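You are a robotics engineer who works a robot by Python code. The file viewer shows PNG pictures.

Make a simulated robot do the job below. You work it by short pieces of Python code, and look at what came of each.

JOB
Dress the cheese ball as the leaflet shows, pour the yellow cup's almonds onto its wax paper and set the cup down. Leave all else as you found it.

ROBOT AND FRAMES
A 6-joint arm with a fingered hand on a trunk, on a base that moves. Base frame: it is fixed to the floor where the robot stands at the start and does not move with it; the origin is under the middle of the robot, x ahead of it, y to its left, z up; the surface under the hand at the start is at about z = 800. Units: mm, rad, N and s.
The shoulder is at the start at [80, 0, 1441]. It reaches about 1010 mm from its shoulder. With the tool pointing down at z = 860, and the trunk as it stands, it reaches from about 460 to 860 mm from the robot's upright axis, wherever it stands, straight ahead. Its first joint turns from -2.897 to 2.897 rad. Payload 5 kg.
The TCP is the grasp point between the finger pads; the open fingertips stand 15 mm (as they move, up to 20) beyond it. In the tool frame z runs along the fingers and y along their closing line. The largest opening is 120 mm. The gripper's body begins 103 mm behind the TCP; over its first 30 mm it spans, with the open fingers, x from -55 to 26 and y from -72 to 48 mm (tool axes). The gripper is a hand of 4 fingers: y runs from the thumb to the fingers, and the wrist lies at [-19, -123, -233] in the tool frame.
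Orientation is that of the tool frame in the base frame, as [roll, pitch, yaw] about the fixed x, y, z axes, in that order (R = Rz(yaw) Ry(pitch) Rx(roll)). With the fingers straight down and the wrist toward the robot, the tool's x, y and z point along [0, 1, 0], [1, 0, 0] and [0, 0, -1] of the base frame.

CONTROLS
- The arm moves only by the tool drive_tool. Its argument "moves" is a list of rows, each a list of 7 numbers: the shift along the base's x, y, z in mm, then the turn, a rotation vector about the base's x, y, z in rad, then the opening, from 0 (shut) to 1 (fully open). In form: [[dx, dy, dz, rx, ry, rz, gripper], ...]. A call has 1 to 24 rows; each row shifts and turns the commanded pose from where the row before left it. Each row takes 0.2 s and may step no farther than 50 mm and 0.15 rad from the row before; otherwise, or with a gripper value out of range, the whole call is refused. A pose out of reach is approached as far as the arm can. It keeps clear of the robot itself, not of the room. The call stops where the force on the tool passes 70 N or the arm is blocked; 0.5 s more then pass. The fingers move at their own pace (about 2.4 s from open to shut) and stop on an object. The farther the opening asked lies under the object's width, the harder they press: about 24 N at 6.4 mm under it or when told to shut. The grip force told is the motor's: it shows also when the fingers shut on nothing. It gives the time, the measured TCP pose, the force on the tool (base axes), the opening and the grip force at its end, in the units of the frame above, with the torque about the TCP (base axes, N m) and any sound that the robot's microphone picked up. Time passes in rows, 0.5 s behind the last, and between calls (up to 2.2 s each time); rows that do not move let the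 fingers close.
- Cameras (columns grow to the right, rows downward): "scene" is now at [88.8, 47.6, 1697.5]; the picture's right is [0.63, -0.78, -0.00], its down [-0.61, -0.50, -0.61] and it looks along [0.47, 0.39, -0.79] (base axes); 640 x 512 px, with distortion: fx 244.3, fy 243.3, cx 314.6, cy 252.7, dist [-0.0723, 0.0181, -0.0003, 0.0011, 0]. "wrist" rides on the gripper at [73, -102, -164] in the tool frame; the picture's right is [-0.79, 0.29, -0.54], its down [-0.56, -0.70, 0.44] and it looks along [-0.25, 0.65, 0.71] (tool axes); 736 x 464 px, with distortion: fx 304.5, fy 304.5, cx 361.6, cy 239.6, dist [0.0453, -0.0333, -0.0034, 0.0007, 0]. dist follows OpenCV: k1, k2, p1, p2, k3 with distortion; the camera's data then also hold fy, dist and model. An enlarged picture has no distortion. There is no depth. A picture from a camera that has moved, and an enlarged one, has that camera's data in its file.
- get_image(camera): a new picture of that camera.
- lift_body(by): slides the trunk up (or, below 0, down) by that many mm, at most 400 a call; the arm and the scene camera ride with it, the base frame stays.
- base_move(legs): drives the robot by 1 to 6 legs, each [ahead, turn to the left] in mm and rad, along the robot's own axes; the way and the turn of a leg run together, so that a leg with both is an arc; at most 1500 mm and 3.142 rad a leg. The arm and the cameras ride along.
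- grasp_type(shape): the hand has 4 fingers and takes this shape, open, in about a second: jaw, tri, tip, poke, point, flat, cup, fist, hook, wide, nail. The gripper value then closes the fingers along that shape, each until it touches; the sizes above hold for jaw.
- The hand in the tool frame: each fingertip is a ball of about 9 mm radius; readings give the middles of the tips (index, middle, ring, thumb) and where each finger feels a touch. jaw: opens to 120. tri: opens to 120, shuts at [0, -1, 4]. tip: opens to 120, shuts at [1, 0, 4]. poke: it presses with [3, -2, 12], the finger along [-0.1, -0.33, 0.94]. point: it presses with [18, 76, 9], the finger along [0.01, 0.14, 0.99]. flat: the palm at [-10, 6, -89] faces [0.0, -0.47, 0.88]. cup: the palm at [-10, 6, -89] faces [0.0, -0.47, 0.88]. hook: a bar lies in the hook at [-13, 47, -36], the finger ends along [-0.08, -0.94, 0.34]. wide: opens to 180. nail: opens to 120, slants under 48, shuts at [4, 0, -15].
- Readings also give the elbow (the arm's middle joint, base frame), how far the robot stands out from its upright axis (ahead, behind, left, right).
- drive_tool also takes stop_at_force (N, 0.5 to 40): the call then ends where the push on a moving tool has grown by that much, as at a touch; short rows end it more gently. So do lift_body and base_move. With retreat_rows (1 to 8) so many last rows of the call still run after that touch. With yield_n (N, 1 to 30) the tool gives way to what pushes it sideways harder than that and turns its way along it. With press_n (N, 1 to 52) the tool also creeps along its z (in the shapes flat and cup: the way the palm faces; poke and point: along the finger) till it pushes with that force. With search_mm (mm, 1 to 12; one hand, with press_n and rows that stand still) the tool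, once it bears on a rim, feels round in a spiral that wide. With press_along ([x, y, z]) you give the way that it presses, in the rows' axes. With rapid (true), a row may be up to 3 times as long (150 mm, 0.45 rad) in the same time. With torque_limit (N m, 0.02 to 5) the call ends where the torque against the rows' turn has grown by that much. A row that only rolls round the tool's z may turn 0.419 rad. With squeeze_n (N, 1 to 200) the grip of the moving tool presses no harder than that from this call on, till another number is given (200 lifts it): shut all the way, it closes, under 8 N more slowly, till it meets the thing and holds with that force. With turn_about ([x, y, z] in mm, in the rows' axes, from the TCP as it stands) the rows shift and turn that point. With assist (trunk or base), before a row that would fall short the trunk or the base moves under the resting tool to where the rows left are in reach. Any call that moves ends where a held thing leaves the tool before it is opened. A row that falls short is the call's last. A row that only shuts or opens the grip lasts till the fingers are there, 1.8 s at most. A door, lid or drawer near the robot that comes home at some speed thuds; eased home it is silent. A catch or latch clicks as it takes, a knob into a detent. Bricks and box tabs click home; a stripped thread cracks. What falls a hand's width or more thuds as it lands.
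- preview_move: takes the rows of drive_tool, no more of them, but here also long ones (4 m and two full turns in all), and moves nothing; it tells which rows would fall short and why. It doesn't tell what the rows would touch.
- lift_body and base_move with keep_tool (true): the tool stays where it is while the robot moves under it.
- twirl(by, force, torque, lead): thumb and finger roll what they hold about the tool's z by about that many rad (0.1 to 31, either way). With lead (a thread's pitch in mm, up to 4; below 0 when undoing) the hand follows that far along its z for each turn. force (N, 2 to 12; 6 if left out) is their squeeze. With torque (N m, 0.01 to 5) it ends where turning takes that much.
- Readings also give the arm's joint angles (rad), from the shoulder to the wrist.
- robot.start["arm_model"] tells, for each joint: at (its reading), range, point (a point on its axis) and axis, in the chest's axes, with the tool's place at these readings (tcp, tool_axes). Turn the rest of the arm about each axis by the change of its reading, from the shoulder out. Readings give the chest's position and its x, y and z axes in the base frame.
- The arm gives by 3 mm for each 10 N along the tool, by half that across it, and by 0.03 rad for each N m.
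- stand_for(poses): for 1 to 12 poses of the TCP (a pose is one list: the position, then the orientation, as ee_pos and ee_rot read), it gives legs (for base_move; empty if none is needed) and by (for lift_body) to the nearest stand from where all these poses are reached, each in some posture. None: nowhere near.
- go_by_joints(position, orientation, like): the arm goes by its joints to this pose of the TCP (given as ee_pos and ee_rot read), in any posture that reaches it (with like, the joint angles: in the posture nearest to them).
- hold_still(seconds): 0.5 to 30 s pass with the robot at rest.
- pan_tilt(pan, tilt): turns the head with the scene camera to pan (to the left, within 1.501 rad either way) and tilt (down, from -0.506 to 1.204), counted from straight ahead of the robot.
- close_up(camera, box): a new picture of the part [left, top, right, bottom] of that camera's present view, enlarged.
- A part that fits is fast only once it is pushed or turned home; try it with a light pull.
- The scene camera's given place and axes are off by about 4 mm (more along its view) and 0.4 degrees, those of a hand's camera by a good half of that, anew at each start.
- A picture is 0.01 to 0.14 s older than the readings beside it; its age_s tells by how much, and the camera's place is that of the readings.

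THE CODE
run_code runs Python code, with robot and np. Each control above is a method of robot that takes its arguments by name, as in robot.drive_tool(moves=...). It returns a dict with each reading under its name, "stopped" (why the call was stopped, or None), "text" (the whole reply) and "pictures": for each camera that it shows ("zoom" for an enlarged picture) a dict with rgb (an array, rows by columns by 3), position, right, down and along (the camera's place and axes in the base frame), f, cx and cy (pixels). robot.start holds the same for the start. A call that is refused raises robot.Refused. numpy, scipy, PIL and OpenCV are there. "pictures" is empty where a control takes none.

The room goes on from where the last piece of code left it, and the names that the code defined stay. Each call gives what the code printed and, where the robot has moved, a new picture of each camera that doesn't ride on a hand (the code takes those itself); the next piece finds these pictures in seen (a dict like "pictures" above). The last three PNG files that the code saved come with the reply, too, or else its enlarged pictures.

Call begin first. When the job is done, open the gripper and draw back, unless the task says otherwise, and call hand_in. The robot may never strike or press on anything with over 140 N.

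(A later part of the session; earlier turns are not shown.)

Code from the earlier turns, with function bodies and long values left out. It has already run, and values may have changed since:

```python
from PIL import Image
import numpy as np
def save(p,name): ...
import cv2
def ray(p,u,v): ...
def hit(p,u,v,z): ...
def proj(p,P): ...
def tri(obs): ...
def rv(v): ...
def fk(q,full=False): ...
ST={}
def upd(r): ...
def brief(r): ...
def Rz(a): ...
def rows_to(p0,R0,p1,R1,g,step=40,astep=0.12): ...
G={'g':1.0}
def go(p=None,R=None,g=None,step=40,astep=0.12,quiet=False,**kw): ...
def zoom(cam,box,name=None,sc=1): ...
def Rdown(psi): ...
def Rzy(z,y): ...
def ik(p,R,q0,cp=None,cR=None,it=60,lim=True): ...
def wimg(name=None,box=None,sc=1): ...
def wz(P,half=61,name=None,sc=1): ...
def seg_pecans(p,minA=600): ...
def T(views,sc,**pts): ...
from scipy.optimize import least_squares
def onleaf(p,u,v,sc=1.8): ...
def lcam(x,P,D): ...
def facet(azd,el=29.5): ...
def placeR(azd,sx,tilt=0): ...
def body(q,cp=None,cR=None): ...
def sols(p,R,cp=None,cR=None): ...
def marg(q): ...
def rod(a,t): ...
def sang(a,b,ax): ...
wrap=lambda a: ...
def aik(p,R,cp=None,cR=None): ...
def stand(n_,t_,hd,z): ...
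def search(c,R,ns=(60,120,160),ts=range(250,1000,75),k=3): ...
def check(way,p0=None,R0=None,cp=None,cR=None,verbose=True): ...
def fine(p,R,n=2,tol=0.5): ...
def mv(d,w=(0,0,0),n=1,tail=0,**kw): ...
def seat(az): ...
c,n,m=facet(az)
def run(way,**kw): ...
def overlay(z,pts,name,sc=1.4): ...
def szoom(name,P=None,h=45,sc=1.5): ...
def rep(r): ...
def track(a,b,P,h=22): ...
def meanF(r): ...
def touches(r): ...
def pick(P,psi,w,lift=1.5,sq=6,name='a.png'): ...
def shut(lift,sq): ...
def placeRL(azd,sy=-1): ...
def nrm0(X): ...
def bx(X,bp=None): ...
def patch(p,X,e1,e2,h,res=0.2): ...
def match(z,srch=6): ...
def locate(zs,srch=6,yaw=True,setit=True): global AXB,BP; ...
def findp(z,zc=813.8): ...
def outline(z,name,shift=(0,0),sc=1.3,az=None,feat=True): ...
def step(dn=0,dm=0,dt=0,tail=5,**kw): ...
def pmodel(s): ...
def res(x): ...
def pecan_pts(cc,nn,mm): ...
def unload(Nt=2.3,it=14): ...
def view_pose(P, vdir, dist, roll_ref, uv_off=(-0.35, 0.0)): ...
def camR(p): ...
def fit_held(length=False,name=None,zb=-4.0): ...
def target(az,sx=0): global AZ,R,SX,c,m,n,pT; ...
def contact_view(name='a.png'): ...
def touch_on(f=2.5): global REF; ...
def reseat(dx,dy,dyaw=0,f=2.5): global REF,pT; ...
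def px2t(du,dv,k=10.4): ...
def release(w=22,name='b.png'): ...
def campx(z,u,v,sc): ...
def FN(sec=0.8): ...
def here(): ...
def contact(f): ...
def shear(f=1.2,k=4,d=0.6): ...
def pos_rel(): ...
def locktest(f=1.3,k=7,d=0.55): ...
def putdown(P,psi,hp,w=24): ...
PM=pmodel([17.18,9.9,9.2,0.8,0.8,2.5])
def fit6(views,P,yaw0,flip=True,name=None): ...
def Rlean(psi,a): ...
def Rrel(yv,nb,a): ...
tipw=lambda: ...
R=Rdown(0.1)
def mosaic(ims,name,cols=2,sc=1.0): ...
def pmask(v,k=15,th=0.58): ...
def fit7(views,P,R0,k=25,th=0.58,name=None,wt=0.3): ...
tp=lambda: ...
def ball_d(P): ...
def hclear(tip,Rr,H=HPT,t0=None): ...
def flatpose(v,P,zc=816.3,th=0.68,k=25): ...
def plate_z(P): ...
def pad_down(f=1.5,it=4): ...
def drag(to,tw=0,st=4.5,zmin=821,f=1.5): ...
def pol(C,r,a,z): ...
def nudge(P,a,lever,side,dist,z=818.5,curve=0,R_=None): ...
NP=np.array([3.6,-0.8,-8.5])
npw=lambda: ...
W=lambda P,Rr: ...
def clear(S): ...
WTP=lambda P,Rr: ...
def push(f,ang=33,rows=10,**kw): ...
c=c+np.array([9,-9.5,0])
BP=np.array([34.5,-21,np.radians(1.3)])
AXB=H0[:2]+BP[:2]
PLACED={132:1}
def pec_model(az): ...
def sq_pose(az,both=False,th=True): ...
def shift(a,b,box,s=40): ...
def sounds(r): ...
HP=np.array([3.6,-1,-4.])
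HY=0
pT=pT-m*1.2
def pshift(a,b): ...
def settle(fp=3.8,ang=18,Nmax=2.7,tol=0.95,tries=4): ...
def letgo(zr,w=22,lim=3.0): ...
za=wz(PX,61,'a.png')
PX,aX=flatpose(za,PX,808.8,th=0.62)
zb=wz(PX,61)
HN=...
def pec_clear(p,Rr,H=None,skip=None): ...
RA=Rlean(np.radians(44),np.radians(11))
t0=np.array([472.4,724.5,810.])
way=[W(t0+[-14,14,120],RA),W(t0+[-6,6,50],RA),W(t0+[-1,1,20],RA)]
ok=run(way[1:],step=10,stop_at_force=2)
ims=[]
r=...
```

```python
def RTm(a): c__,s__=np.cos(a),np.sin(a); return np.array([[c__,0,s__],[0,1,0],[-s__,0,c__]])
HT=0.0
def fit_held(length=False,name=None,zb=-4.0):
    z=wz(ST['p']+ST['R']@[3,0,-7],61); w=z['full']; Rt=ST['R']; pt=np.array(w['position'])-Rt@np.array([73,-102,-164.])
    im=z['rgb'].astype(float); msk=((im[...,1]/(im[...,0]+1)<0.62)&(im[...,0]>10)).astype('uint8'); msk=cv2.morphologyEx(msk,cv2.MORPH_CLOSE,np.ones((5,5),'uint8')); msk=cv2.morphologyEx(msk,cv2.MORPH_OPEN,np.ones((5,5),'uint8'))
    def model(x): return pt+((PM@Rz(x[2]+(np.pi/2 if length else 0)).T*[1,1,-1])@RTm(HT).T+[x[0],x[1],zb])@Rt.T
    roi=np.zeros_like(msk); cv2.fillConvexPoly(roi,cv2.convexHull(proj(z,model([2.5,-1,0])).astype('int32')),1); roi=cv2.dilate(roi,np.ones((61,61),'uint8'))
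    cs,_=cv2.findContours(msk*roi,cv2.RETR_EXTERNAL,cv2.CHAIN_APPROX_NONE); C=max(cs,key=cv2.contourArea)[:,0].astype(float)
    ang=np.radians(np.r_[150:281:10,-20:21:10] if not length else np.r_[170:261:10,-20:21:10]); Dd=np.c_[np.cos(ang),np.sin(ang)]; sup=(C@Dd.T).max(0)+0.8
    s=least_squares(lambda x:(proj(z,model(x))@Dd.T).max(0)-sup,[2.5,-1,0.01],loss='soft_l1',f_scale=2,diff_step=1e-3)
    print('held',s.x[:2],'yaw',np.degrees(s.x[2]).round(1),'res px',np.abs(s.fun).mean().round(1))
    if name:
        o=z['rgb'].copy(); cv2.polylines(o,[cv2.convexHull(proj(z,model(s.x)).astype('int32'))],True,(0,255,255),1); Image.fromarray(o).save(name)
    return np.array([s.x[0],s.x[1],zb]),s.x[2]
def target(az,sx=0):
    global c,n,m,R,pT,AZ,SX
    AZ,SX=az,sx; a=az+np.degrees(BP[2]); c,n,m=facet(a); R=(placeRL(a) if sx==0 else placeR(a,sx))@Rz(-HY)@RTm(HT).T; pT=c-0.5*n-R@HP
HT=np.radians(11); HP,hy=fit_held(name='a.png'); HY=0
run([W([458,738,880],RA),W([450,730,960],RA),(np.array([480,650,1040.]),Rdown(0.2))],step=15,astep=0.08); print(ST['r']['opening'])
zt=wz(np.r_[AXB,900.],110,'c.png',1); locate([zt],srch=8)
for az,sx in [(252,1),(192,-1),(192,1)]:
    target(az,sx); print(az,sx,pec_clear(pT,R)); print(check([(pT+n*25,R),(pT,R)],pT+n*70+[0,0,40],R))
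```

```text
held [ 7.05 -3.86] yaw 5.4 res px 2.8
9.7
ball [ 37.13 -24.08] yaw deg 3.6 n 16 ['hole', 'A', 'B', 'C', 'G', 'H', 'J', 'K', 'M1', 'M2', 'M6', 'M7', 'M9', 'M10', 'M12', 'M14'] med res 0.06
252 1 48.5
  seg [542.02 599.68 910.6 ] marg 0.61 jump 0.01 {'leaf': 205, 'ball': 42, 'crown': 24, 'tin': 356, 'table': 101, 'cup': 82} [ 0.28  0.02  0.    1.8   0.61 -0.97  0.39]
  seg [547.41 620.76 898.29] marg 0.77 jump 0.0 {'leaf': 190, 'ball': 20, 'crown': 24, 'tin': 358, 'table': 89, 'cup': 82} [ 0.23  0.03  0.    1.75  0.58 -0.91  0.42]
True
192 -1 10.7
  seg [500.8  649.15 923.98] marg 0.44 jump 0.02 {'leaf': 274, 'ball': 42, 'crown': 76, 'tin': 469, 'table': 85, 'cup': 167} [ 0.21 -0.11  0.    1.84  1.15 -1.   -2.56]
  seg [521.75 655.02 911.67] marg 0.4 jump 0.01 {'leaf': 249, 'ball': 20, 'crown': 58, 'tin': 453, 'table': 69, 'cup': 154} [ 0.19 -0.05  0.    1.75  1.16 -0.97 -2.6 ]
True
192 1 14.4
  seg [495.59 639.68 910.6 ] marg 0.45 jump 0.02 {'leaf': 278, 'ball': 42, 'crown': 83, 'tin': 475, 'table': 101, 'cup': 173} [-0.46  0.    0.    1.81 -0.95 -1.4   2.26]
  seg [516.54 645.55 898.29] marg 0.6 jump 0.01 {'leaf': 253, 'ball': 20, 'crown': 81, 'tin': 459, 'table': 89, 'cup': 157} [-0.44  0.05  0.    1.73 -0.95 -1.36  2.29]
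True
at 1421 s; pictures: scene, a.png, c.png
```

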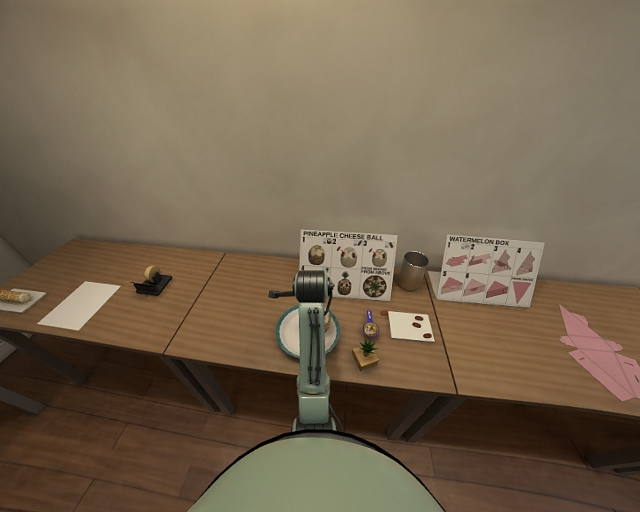

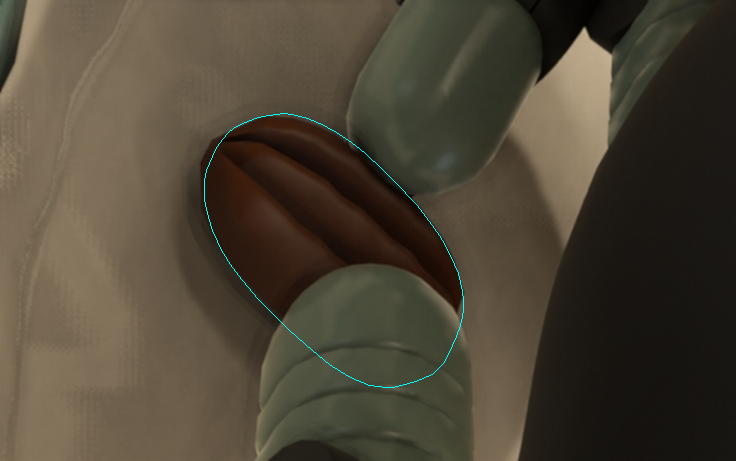

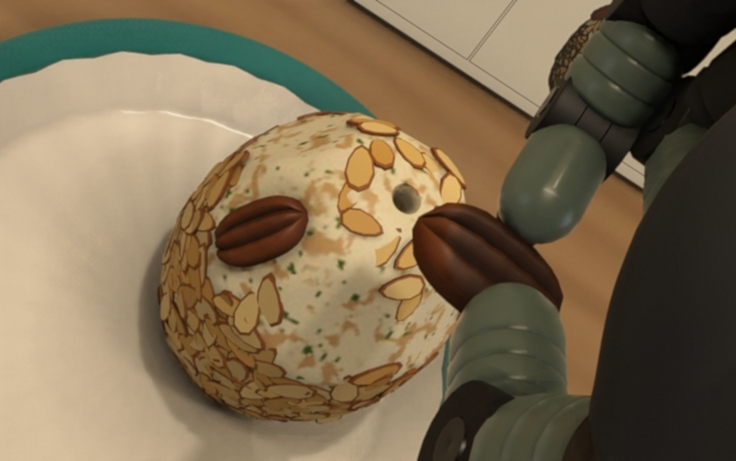

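```python
HP=np.array([6.3,-3.0,-3.4]); HY=np.radians(6); target(252,1)
way=[(pT+n*70+[0,0,70],R),(pT+n*25,R)]
if check(way):
    print(run(way,step=20,astep=0.08))
    touch_on(2.5); print(here(),FN())
    contact_view('a.png'); szoom('b.png',c,h=25)
```

```text
seg [ 532.21  561.97 1004.03] marg 0.17 jump 0.05 {'leaf': 266, 'ball': 126, 'crown': 91, 'tin': 365, 'table': 198, 'cup': 158} [ 0.4   0.05  0.    2.01  0.67 -1.19  0.35]
  seg [541.92 599.92 911.87] marg 0.56 jump 0.02 {'leaf': 206, 'ball': 43, 'crown': 23, 'tin': 357, 'table': 106, 'cup': 86} [ 0.3   0.01  0.    1.78  0.69 -0.91  0.24]
True
t 1426.8 stop None tool-off [ 0.91 -0.61 -3.71] Ftool [-0.43 -0.4  -0.41] open 9.8 gf 5.3
    touch: [[-0.3, 6.4, -7.2], -, -, [0.3, -13.1, -6.5]]
t 1432.5 stop None tool-off [ 0.58 -0.65 -0.55] Ftool [ 0.33  1.79 -3.22] open 10.2 gf 5.4
    mean force: [1.18, -1.39, 2.66]
    touch: [[-0.4, 6.0, -6.7], -, -, [-0.1, -13.1, -7.4]]
[0.43 0.61 0.71] [ 2.36  1.51 -1.49]
matched 7 shift px [ 5.96 -0.25] px/mm 7.01
at 1433 s; pictures: scene, a.png, b.png
```

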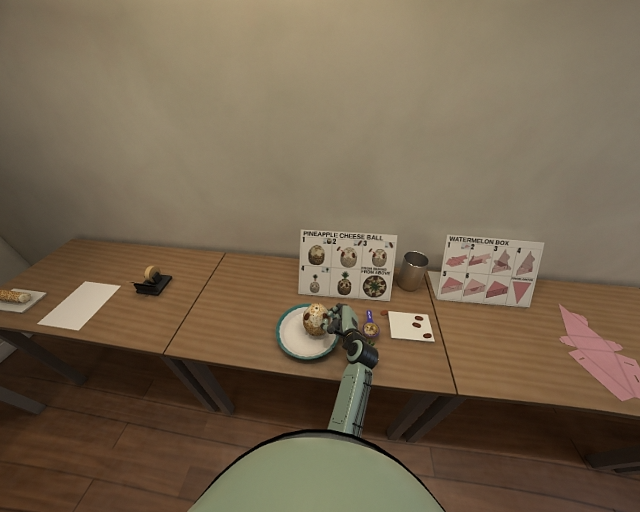

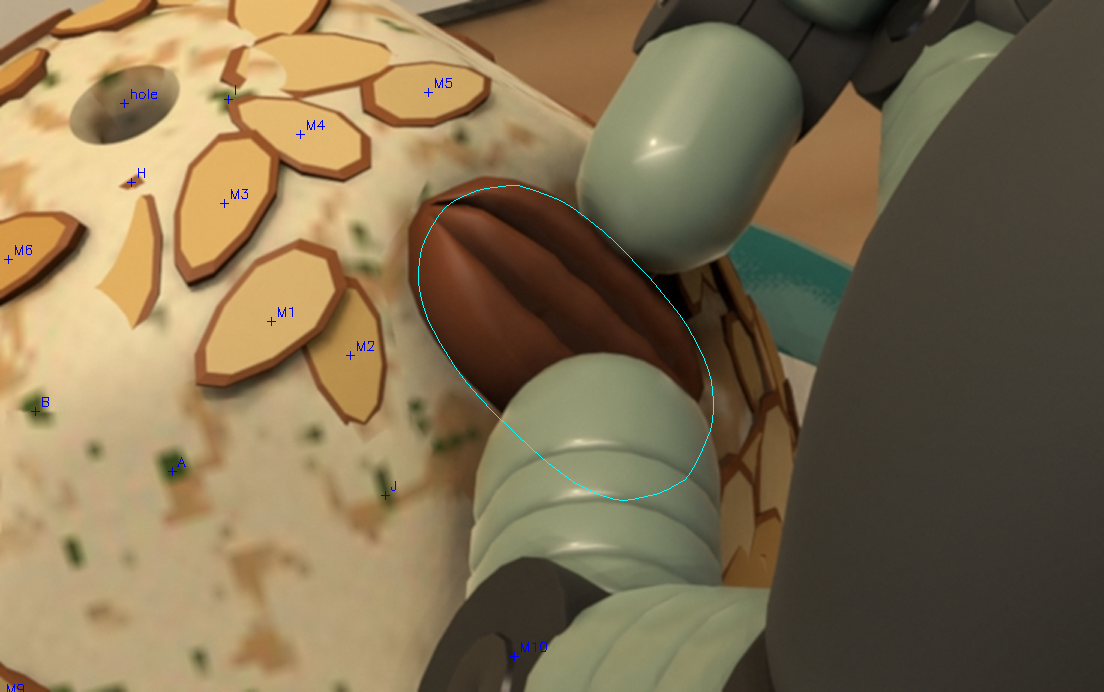

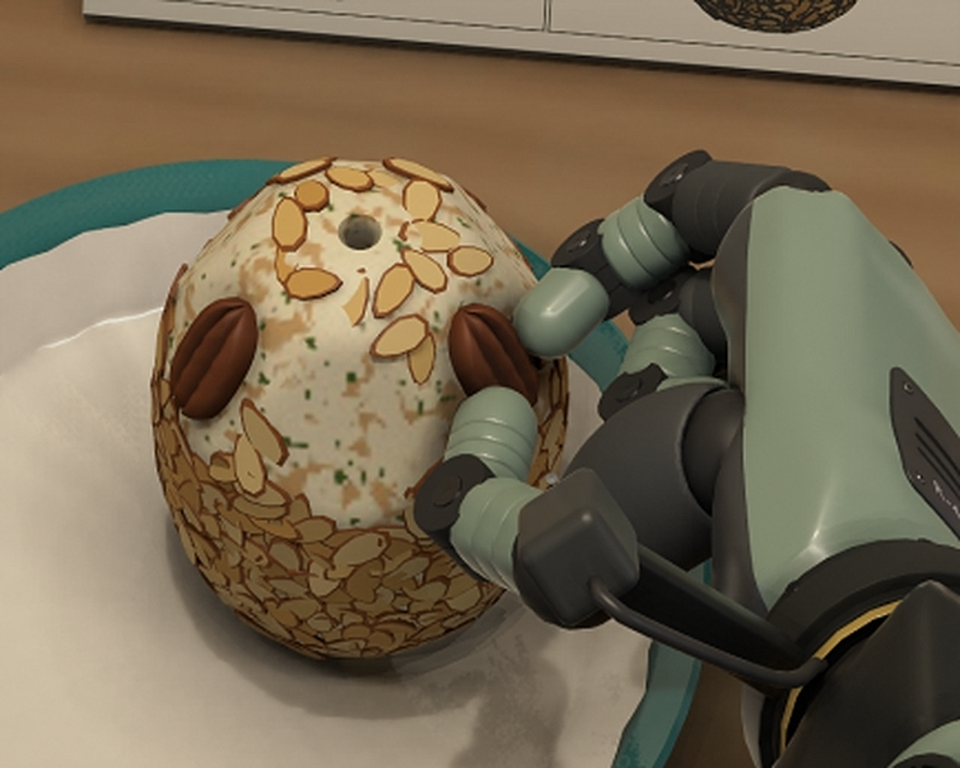

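```python
def settle(fp=3.8,ang=18,Nmax=2.7,tol=1.0,tries=3,lim=3.0):
    for t in range(tries):
        push(fp,ang,rows=12); zr=wz(c,70); F=FN(1.0)
        for k in range(12):
            d,b_,q1,q2=pshift(zr,wz(c,70)); print('     F',F,'slip',d.round(1),'ball',b_.round(1),q1,q2)
            if np.abs(d).max()>lim or F[0]<0.6: break
            if F[0]<Nmax and abs(F[1])<tol+0.15 and abs(F[2])<tol: return wz(c,70)
            mv(n*float(np.clip((F[0]-1.9)*0.18,-0.3,0.3))+m*float(np.clip(F[1]*0.18,-.3,.3))+np.cross(n,m)*float(np.clip(F[2]*0.18,-.3,.3)),tail=2); F=FN(1.0)
    return None
push(3.8,15); lk=locktest(1.3); print('lock',lk)
zr=settle() if lk else None
contact_view('b.png'); print(zr is not None)
```

```text
f 3.8 at [0.19 0.63 0.67] N 3.6 T 1.2 side 0.0 open 10.3 5.8 ball px [0, 0, 0.99] ['touch: [[0.4, 6.5, -7.2], -, -, [0.2, -12.9, -6.4]]'] None []
   lock? [0.67 0.59 0.76] [ 1.21 -0.3   0.55] ratio -0.2 9.0
   lock? [0.75 0.08 0.78] [ 1.15  1.8  -0.43] ratio 1.6 9.0
lock True
f 3.8 at [1.24 0.15 1.51] N 3.3 T 1.2 side 0.4 open 9.6 5.8 ball px [-1, 0, 0.97] ['touch: [[2.2, 5.4, -6.7], -, -, [1.2, -12.6, -7.1]]'] None []
     F [3.81 0.81 0.81] slip [ 0. -0.] ball [0. 0.] 1.0 1.0
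     F [ 2.09  1.63 -1.52] slip [ 1.2 -0.9] ball [-2.4  0.2] 1.0 0.99
     F [ 2.53  1.41 -1.19] slip [ 1.1 -0.8] ball [-2.4  0.1] 0.99 0.99
     F [2.81 2.02 1.34] slip [ 1.6 -1. ] ball [-3.2  1. ] 1.0 0.99
     F [2.56 1.95 0.97] slip [ 1.6 -1.1] ball [-3.2  1. ] 1.0 0.99
     F [ 3.03 -0.37  0.01] slip [-0.8 -0.2] ball [-4.3 -0.6] 1.0 0.99
     F [ 2.84 -0.38  0.  ] slip [-0.8 -0.2] ball [-4.2 -0.6] 1.0 0.99
     F [ 1.99 -1.4   0.1 ] slip [ 1.6 -1.8] ball [-0.9  2.8] 1.0 0.99
     F [ 1.5  -1.47 -0.17] slip [ 1.7 -1.9] ball [-0.8  2.9] 1.0 0.99
     F [ 1.44 -1.46 -0.14] slip [ 1.3 -2.4] ball [-2.8  1.5] 0.99 0.98
     F [ 0.39 -0.51 -0.46] slip [ 1.6 -2. ] ball [1.5 1.1] 1.0 0.98
f 3.8 at [-1.01 -0.42  0.6 ] N 2.8 T 1.7 side -1.6 open 10.9 5.4 ball px [-2, -1, 0.98] ['touch: [[5.7, 5.4, -6.3], -, -, [1.5, -12.8, -6.9]]'] None []
     F [ 3.02  1.23 -1.01] slip [-1.5  1.5] ball [ 1.1 -1.2] 1.0 0.99
     F [3.69 0.54 0.74] slip [-2.  1.] ball [ 0.1 -1.8] 1.0 0.99
     F [3.66 0.83 0.37] slip [-1.8  1.3] ball [ 0.7 -1.2] 1.0 0.99
     F [ 2.05 -0.68 -0.83] slip [-1.4  1.7] ball [ 1.3 -0.8] 1.0 0.99
matched 7 shift px [-7.81 -4.3 ] px/mm 6.99
True
at 1471 s; pictures: scene, b.png
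```

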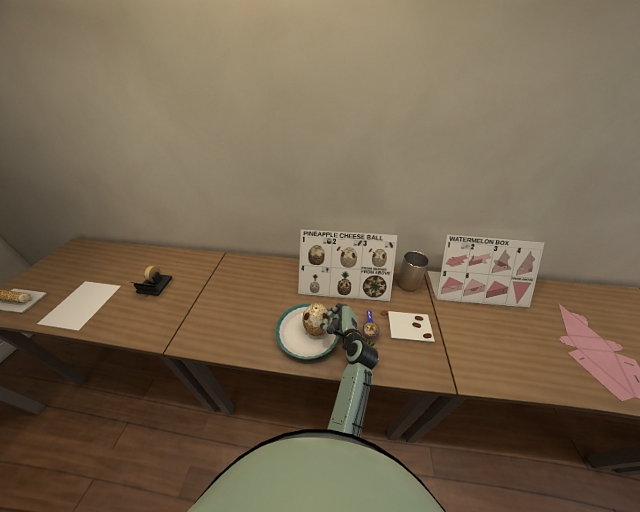

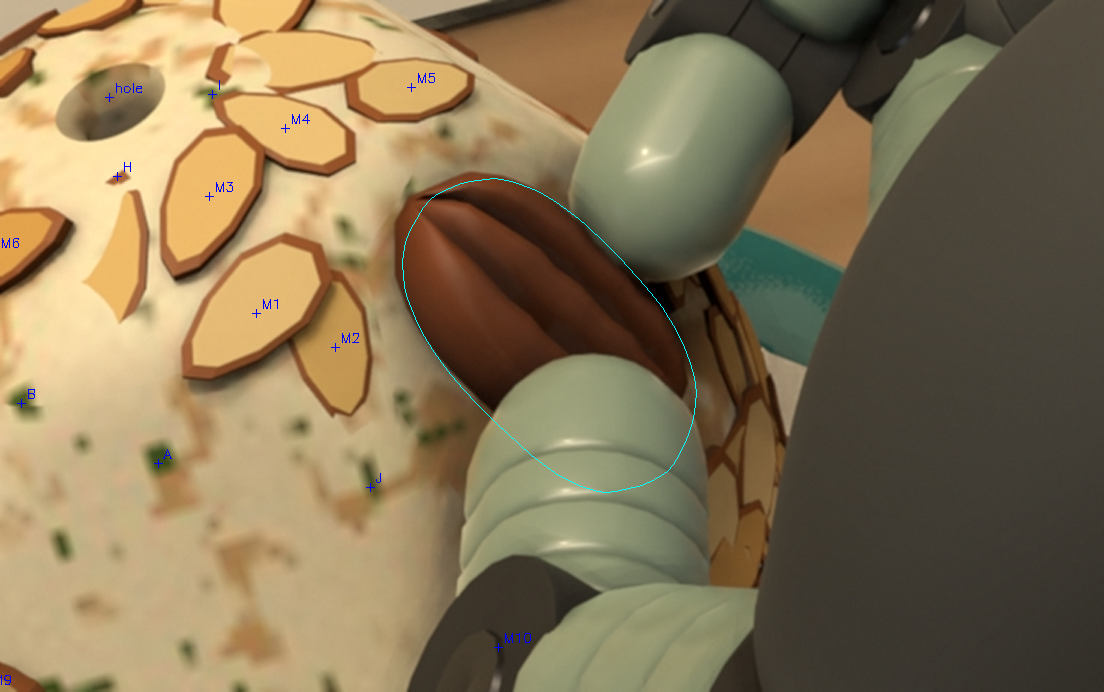

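```python
ok=letgo(zr); print(ok)
if ok:
    upd(robot.hold_still(seconds=1)); mv(-R[:,2]*12,n=4); mv(-R[:,2]*20+[0,0,8],n=3); szoom('c.png',c,h=25)
```

```text
sq 4 9.8 3.8 N 2.1 T -0.6 side -0.8 slip [-0.6 -0.3] [0.  0.4]
  sq 2.2 9.9 1.8 N 2.1 T -0.3 side -1.3 slip [-0.5 -0.2] [-4.5  1.5]
  sq 1 10.4 0.7 N 1.6 T 0.0 side -1.2 slip [ 0.1 -0.1] [-4.   1.1]
  open 22.0 [] slip [ 1.9 -0.7] 1.0
True
at 1480 s; pictures: scene, a.png, c.png
```

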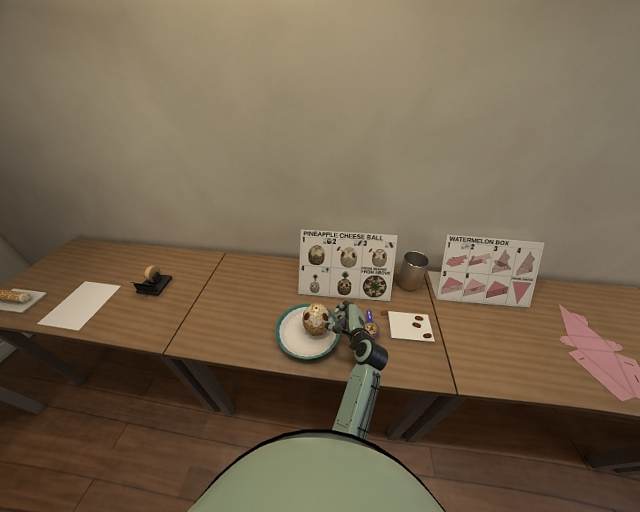

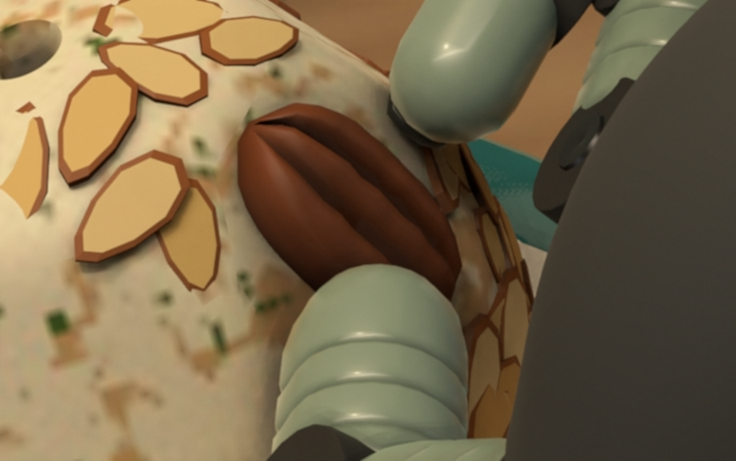

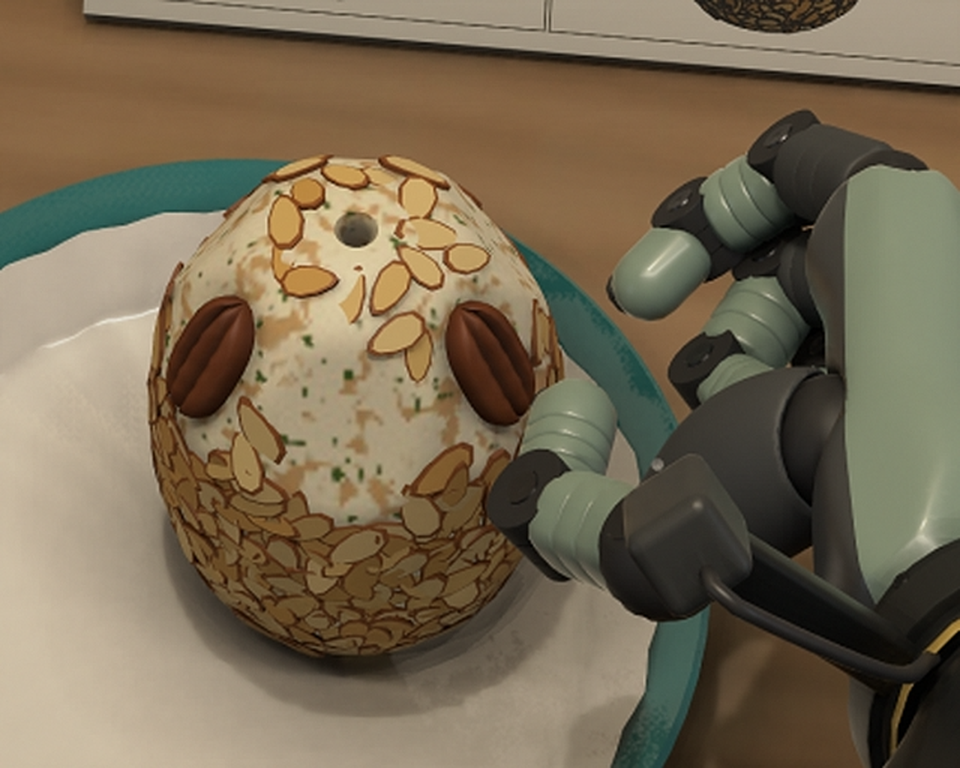

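```python
PLACED[252]=1
G['g']=29/120
way=[(ST['p']+[-5,-25,80],R),(np.array([620,350,1020.]),Rdown(0.3)),(np.array([650,215,900.]),Rdown(0.47))]
if check(way): run(way,step=30)
P0=np.array([655.9,229.2,813.8]); go(np.array([652,208,885.]),quiet=True); z=wz(P0,61,'b.png'); P1,a1_=flatpose(z,P0,813.8,th=0.62,k=15)
def fetch(P,psi,w=29,sq=6):
    global HP,HY,HT
    pick(np.array(P[:2]),np.radians(psi),w); shut(1.4,sq)
    r=mv([0,0,24],n=4,tail=1); r=upd(robot.hold_still(seconds=1.5)); print(r['opening'],r['grip_force'],touches(r))
    HT=0; HP,hy=fit_held(name='a.png'); HY=hy+np.radians(2); return hy
if np.linalg.norm(P1[:2]-P0[:2])<4: fetch((P0+P1+[0.3,1.2,0])/2,a1_-90)
```

```text
seg [ 534.5  573.3 1006.3] marg 0.55 jump 0.01 {'leaf': 215, 'ball': 52, 'crown': 35, 'tin': 360, 'table': 121, 'cup': 98} [ 0.37  0.06  0.    2.01  0.65 -1.18  0.38]
  seg [ 620.  350. 1020.] marg 0.36 jump 0.06 {'leaf': 227, 'ball': 120, 'crown': 96, 'tin': 254, 'table': 201, 'cup': 163} [ 0.55  0.56  0.    1.65  0.35 -1.65 -0.48]
  seg [650. 215. 900.] marg 0.36 jump 0.07 {'leaf': 205, 'ball': 296, 'crown': 164, 'tin': 198, 'table': 117, 'cup': 203} [ 0.76  0.74  0.    0.95  0.54 -1.33 -1.02]
[657.  229.2] [21.9 35.8] long axis 121
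pre [  0.99  -0.11 -12.7 ] None 27.7 []
down [660.6 225.8 806.2] [-0.01  0.12  1.38] ['touch: [[8.3, 19.1, -5.8], -, -, -]'] [[2.8, 24.1, -15.9], [-11.3, -4.6, -56.5], [-32.8, -8.8, -65.6], [3.0, -24.0, -15.6]]
raised [661.  228.3 807. ] [-0.6, -0.5, 0.2]
shut [661.2 228.3 807.1] [-0.08 -0.1   0.19] 10.7 6.1 ['touch: [[-0.4, 6.1, -7.3], -, -, [-0.4, -11.9, -6.7]]'] [[4.7, 12.6, -13.7], [-11.3, -4.4, -68.9], [-32.3, -7.2, -75.7], [2.6, -19.2, -16.3]]
10.6 6.4 ['touch: [[0.0, 7.0, -6.5], -, -, [-2.2, -12.1, -7.5]]']
held [ 4.86 -2.8 ] yaw -2.1 res px 1.6
at 1497 s; pictures: scene, b.png, a.png
```

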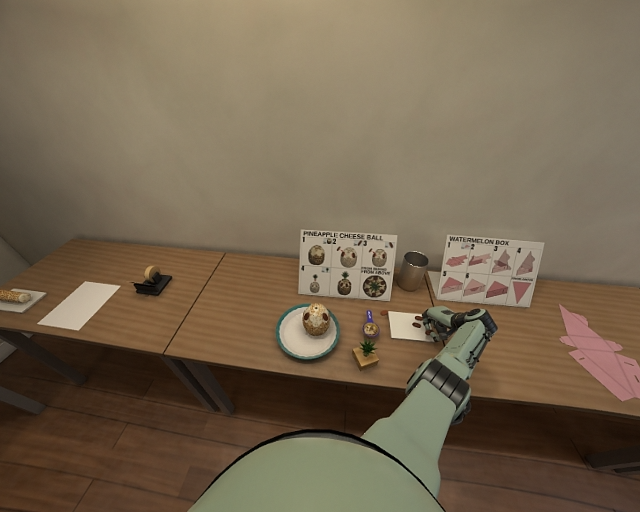

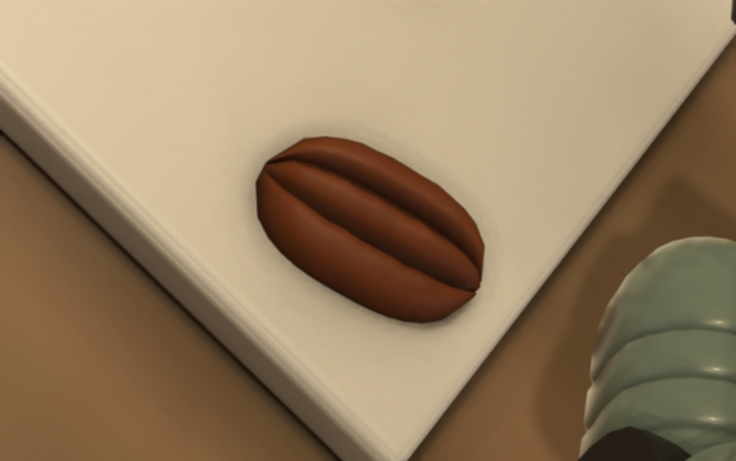

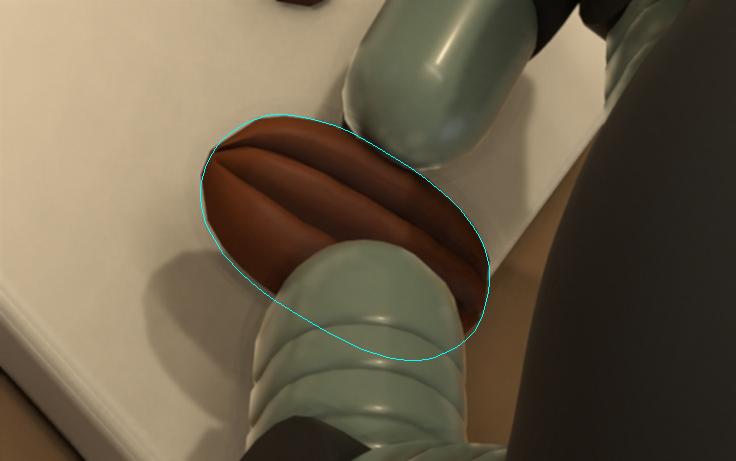

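```python
way=[(np.array([640,280,980.]),Rdown(0.3)),(np.array([480,650,1040.]),Rdown(0.2))]
if check(way,verbose=False): run(way,step=25)
zt=wz(np.r_[AXB,900.],110,'c.png',1); locate([zt],srch=8); print(ST['r']['opening'])
HP=HP+[-0.3,0.4,0]; target(192,1); print(pec_clear(pT,R))
way=[(np.array([500,660,1000.]),Rdown(-1.0)),(pT+n*70+[0,0,50],R),(pT+n*25,R)]; print(check(way+[(pT,R)]))
```

```text
ball [ 37.45 -22.91] yaw deg 4.0 n 15 ['hole', 'A', 'B', 'C', 'G', 'H', 'J', 'K', 'M1', 'M6', 'M7', 'M9', 'M10', 'M12', 'M14'] med res 0.06
9.4
11.1
  seg [ 500.  660. 1000.] marg -0.07 jump 0.07 {'leaf': 285, 'ball': 106, 'crown': 176, 'tin': 466, 'table': 217, 'cup': 250} [-0.36  0.47  0.    1.73 -0.76 -2.08  1.17]
  seg [460.63 631.94 984.78] marg -0.07 jump 0.11 {'leaf': 285, 'ball': 106, 'crown': 118, 'tin': 466, 'table': 163, 'cup': 227} [-0.54 -0.11  0.    2.04 -1.06 -1.41  2.34]
  seg [498.28 642.7  912.63] marg 0.5 jump 0.02 {'leaf': 277, 'ball': 42, 'crown': 82, 'tin': 478, 'table': 90, 'cup': 168} [-0.48 -0.05  0.    1.76 -1.09 -1.26  2.5 ]
  seg [519.2  648.69 900.31] marg 0.47 jump 0.01 {'leaf': 252, 'ball': 20, 'crown': 81, 'tin': 462, 'table': 78, 'cup': 153} [-0.46  0.    0.    1.68 -1.09 -1.22  2.53]
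False
at 1503 s; pictures: scene, c.png
```

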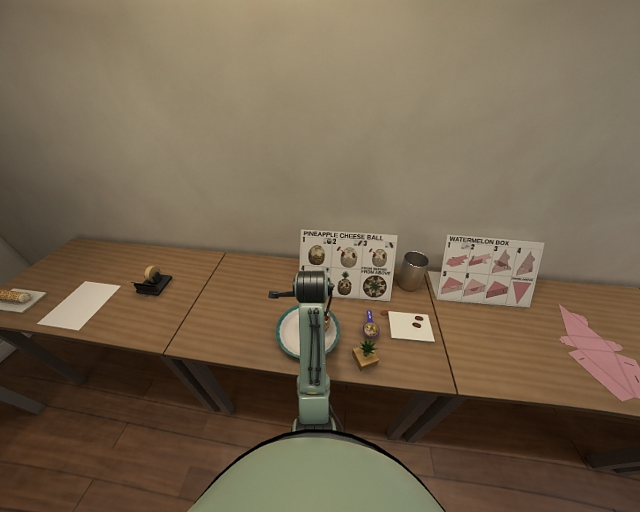

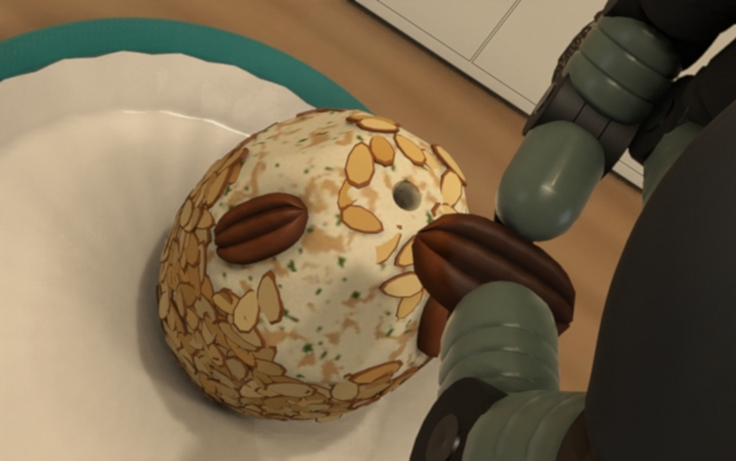

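```python
way=[(pT+n*70+[0,0,50],R),(pT+n*25,R)]
if check(way):
    print(run(way,step=20,astep=0.08)); print(ST['r']['opening'])
    touch_on(2.5); print(here(),FN())
    contact_view('a.png'); szoom('b.png',c,h=25)
```

```text
seg [460.63 631.94 984.78] marg 0.17 jump 0.18 {'leaf': 300, 'ball': 111, 'crown': 118, 'tin': 481, 'table': 163, 'cup': 227} [-0.54 -0.11  0.    2.04 -1.06 -1.41  2.34]
  seg [498.28 642.7  912.63] marg 0.5 jump 0.02 {'leaf': 277, 'ball': 42, 'crown': 82, 'tin': 478, 'table': 90, 'cup': 168} [-0.48 -0.05  0.    1.76 -1.09 -1.26  2.5 ]
True
8.9
t 1511.4 stop None tool-off [-0.1  -1.33 -4.41] Ftool [ 0.64  0.12 -0.28] open 9.2 gf 5.8
    touch: [[-0.5, 7.2, -6.1], -, -, [-2.1, -12.6, -5.3]]
t 1514.1 stop None tool-off [-1.03  0.38 -1.58] Ftool [ 1.1   0.52 -3.54] open 10.2 gf 5.8
    mean force: [-1.59, -0.87, 2.43]
    touch: [[-0.2, 7.5, -6.7], -, -, [-1.9, -11.5, -6.3]]
[ 1.58 -1.03 -0.38] [ 2.88  1.32 -0.12]
matched 6 shift px [  2.65 -13.48] px/mm 6.91
at 1515 s; pictures: scene, a.png, b.png
```

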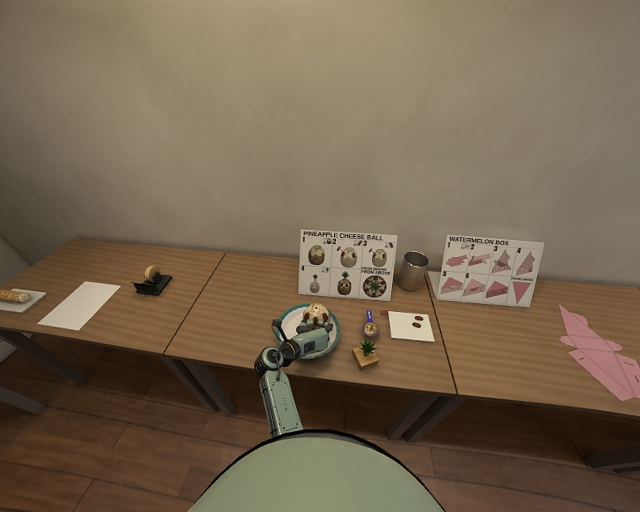

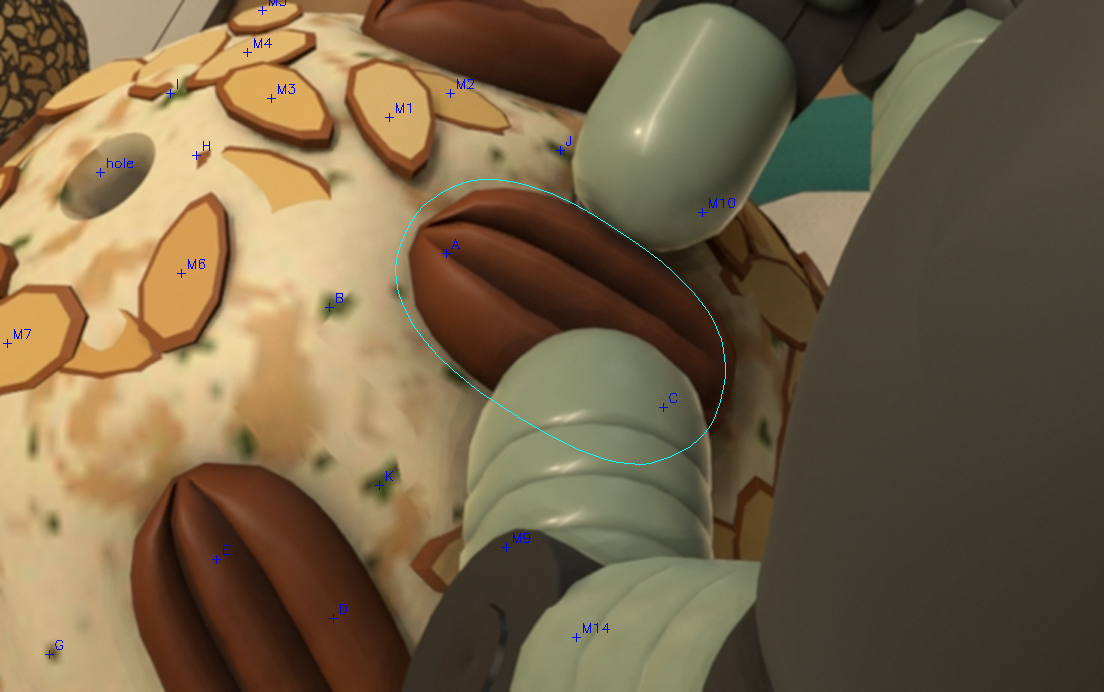

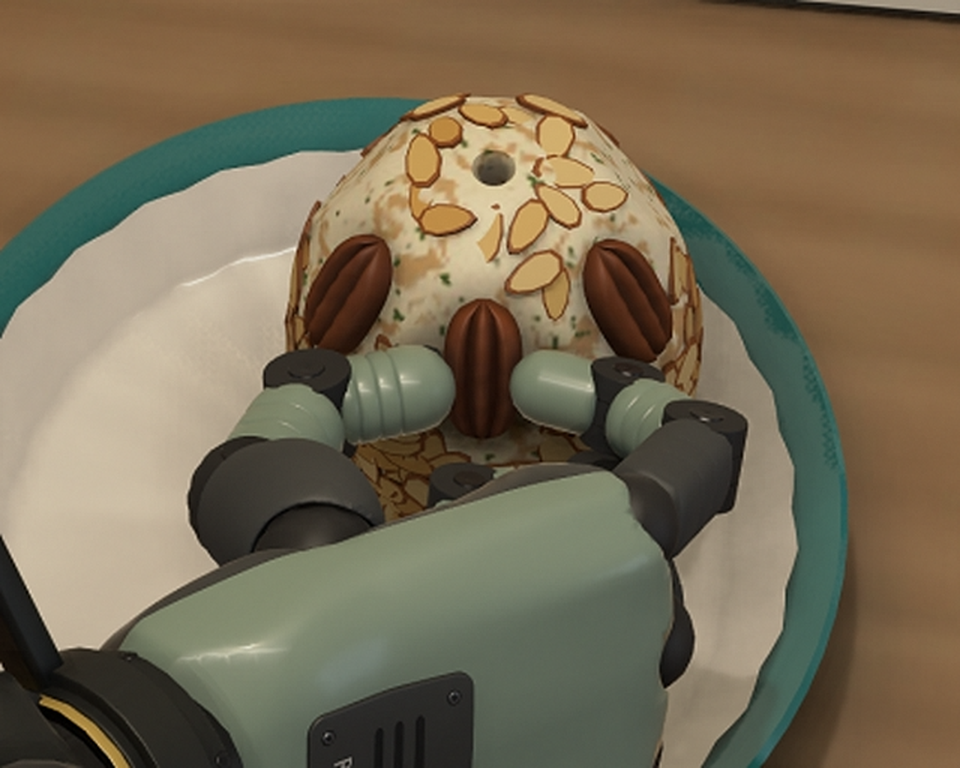

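```python
BBOX=(20,60,200,290)
push(3.8,15); lk=locktest(1.3); print('lock',lk)
zr=settle() if lk else None
contact_view('b.png'); print(zr is not None)
if zr is not None:
    ok=letgo(zr); print(ok)
    if ok:
        upd(robot.hold_still(seconds=1)); mv(-R[:,2]*12,n=4); mv(-R[:,2]*25+[0,0,8],n=3); szoom('c.png',c,h=25)
```

```text
f 3.8 at [ 1.17 -0.91 -0.4 ] N 3.0 T 1.9 side -0.4 open 10.7 6.0 ball px [0, -1, 0.98] ['touch: [[0.1, 6.1, -6.9], -, -, [-2.1, -11.9, -6.4]]'] None []
   lock? [ 1.29 -1.09 -0.34] [ 1.44  2.28 -0.34] ratio 1.6 10.7
lock True
f 3.8 at [ 1.07 -1.08 -0.4 ] N 1.8 T 2.8 side -0.5 open 10.7 6.0 ball px [0, 0, 0.97] ['touch: [[-0.4, 7.1, -7.1], -, -, [-2.1, -12.0, -8.0]]'] None []
     F [ 1.6   2.61 -0.48] slip [ 0.1 -0.1] ball [5.2 0. ] 1.0 1.0
     F [ 2.58  1.55 -0.33] slip [ 0.1 -0.1] ball [0.3 0.1] 1.0 1.0
     F [ 2.74  1.73 -0.46] slip [-1.1 -0.2] ball [-7.1 -1.3] 0.99 0.99
     F [ 2.53  1.85 -0.19] slip [-1.1 -0.2] ball [-7.2 -1.3] 0.99 0.99
     F [ 3.    1.88 -0.44] slip [-1.1 -0.2] ball [-7.1 -1.3] 0.99 0.99
     F [2.74 1.42 0.25] slip [ 0.2 -0.6] ball [-5.6 -1.9] 0.99 1.0
     F [ 1.94 -0.85 -0.02] slip [-1.6 -0.9] ball [-6.3 -2.6] 0.99 0.98
matched 6 shift px [ -9.3  -13.22] px/mm 6.91
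True
  sq 4 10.1 4.2 N 2.1 T -0.7 side -0.4 slip [1.5 0.2] [-1.7 -2.1]
  sq 2.2 10.6 1.7 N 1.8 T 0.0 side -0.3 slip [0.1 0.1] [1.4 0.6]
  sq 1 11.2 0.8 N 1.2 T 0.5 side -0.9 slip [1.7 0.4] [-6.6 13.3]
  open 22.5 [] slip [-0.1  0.4] 1.0
True
at 1543 s; pictures: scene, b.png, a.png, c.png
```

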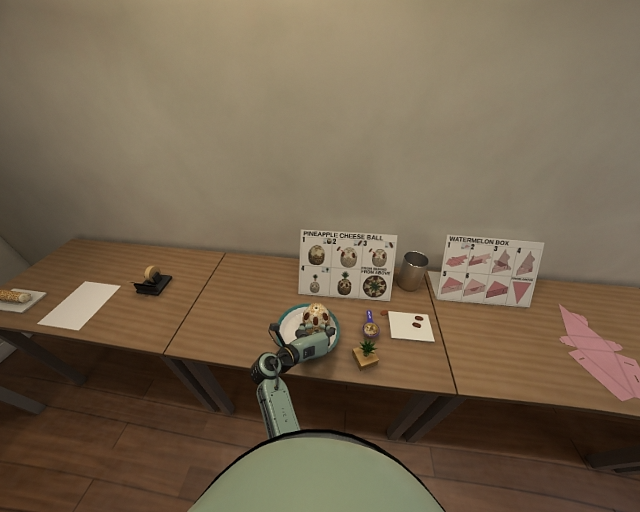

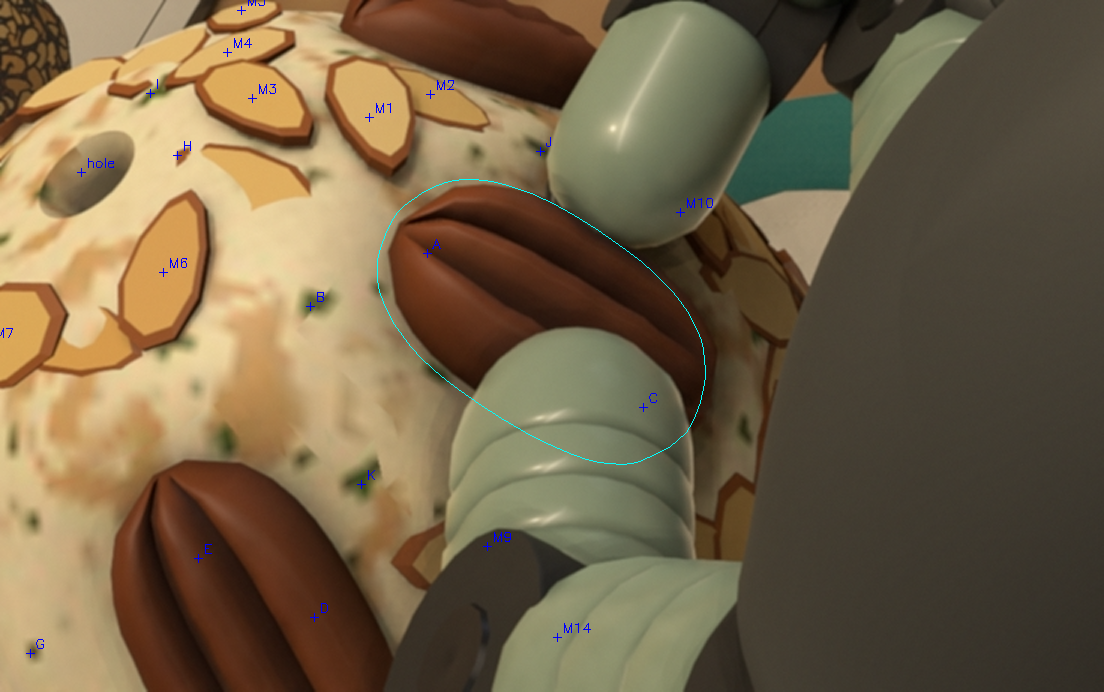

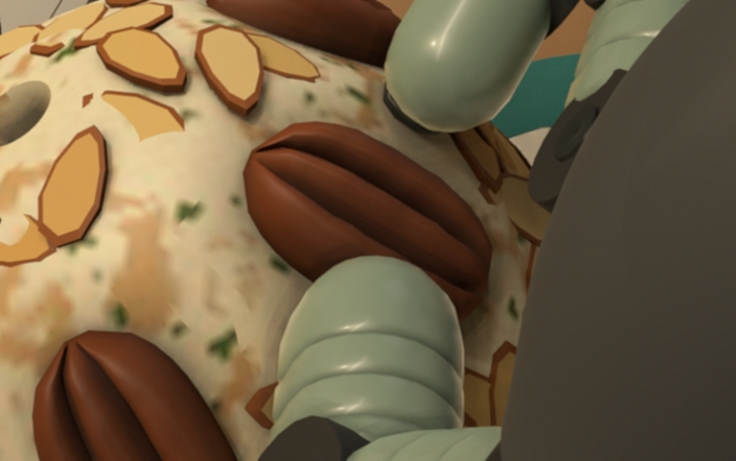

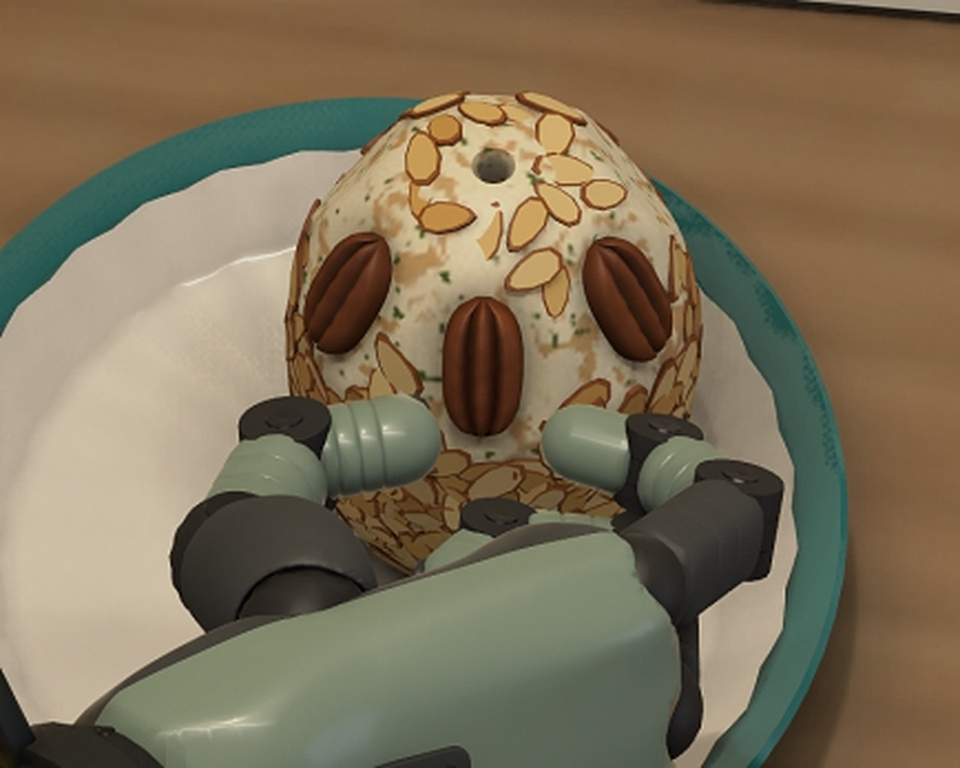

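```python
PLACED[192]=1
way=[(ST['p']+n*30+[0,0,50],R),(np.array([480,650,1040.]),Rdown(0.2))]
if check(way,verbose=False): run(way,step=30)
zt=wz(np.r_[AXB,900.],110,'c.png',1); locate([zt],srch=8)
upd(robot.lift_body(by=70)); print(ST['cp'])
r=upd(robot.grasp_type(shape='wide')); G['g']=140/180; r=mv([0,0,0],tail=4); print(r['fingertips'])
for psi in (106,76,46,16,-14,-44,-74):
    o=[]
    for P in (np.r_[AXB,866],np.array([519,685,866.]),np.array([519,685,990.])):
        s=aik(P,Rdown(np.radians(psi))); o.append((round(marg(s[0]),2),s[0][[1,5,6]].round(1),clear(body(s[0]))['crown']) if s else None)
    print(psi,o)
```

```text
ball [ 37.54 -23.26] yaw deg 4.1 n 18 ['hole', 'B', 'G', 'H', 'I', 'J', 'K', 'M1', 'M2', 'M3', 'M4', 'M5', 'M6', 'M7', 'M9', 'M10', 'M12', 'M14'] med res 0.06
[ -89.1  443.2 1477.8]
[[7.5, 79.0, -1.7], [-13.3, 78.7, -1.3], [-35.6, 80.0, -5.9], [0.2, -79.4, -3.4]]
106 [(0.49, array([ 0.7, -1.5, -1.8]), 113), (0.43, array([ 0.6, -1.6, -1.7]), 125), (0.14, array([ 0.6, -1.9, -1.5]), 184)]
76 [(0.65, array([ 0.5, -1.4, -1.3]), 115), (0.63, array([ 0.4, -1.4, -1.2]), 125), (0.35, array([ 0.4, -1.7, -1. ]), 180)]
46 [(0.86, array([ 0.3, -1.2, -0.7]), 121), (0.85, array([ 0.2, -1.2, -0.6]), 140), (0.52, array([ 0.3, -1.5, -0.5]), 189)]
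16 [(0.95, array([ 0.2, -1.1,  0. ]), 135), (0.92, array([ 0.2, -1.1,  0.1]), 152), (0.57, array([ 0.2, -1.4,  0.1]), 208)]
-14 [(0.81, array([ 0.3, -1.2,  0.7]), 135), (0.76, array([ 0.2, -1.2,  0.8]), 148), (0.44, array([ 0.3, -1.6,  0.7]), 203)]
-44 [(0.55, array([ 0.4, -1.5,  1.3]), 120), (0.49, array([ 0.4, -1.5,  1.4]), 132), (0.21, array([ 0.4, -1.8,  1.2]), 191)]
-74 [(0.34, array([ 0.6, -1.7,  1.8]), 114), (0.27, array([ 0.5, -1.7,  1.9]), 131), (-0.02, array([ 0.6, -2. ,  1.6]), 190)]
at 1553 s; pictures: scene, c.png
```

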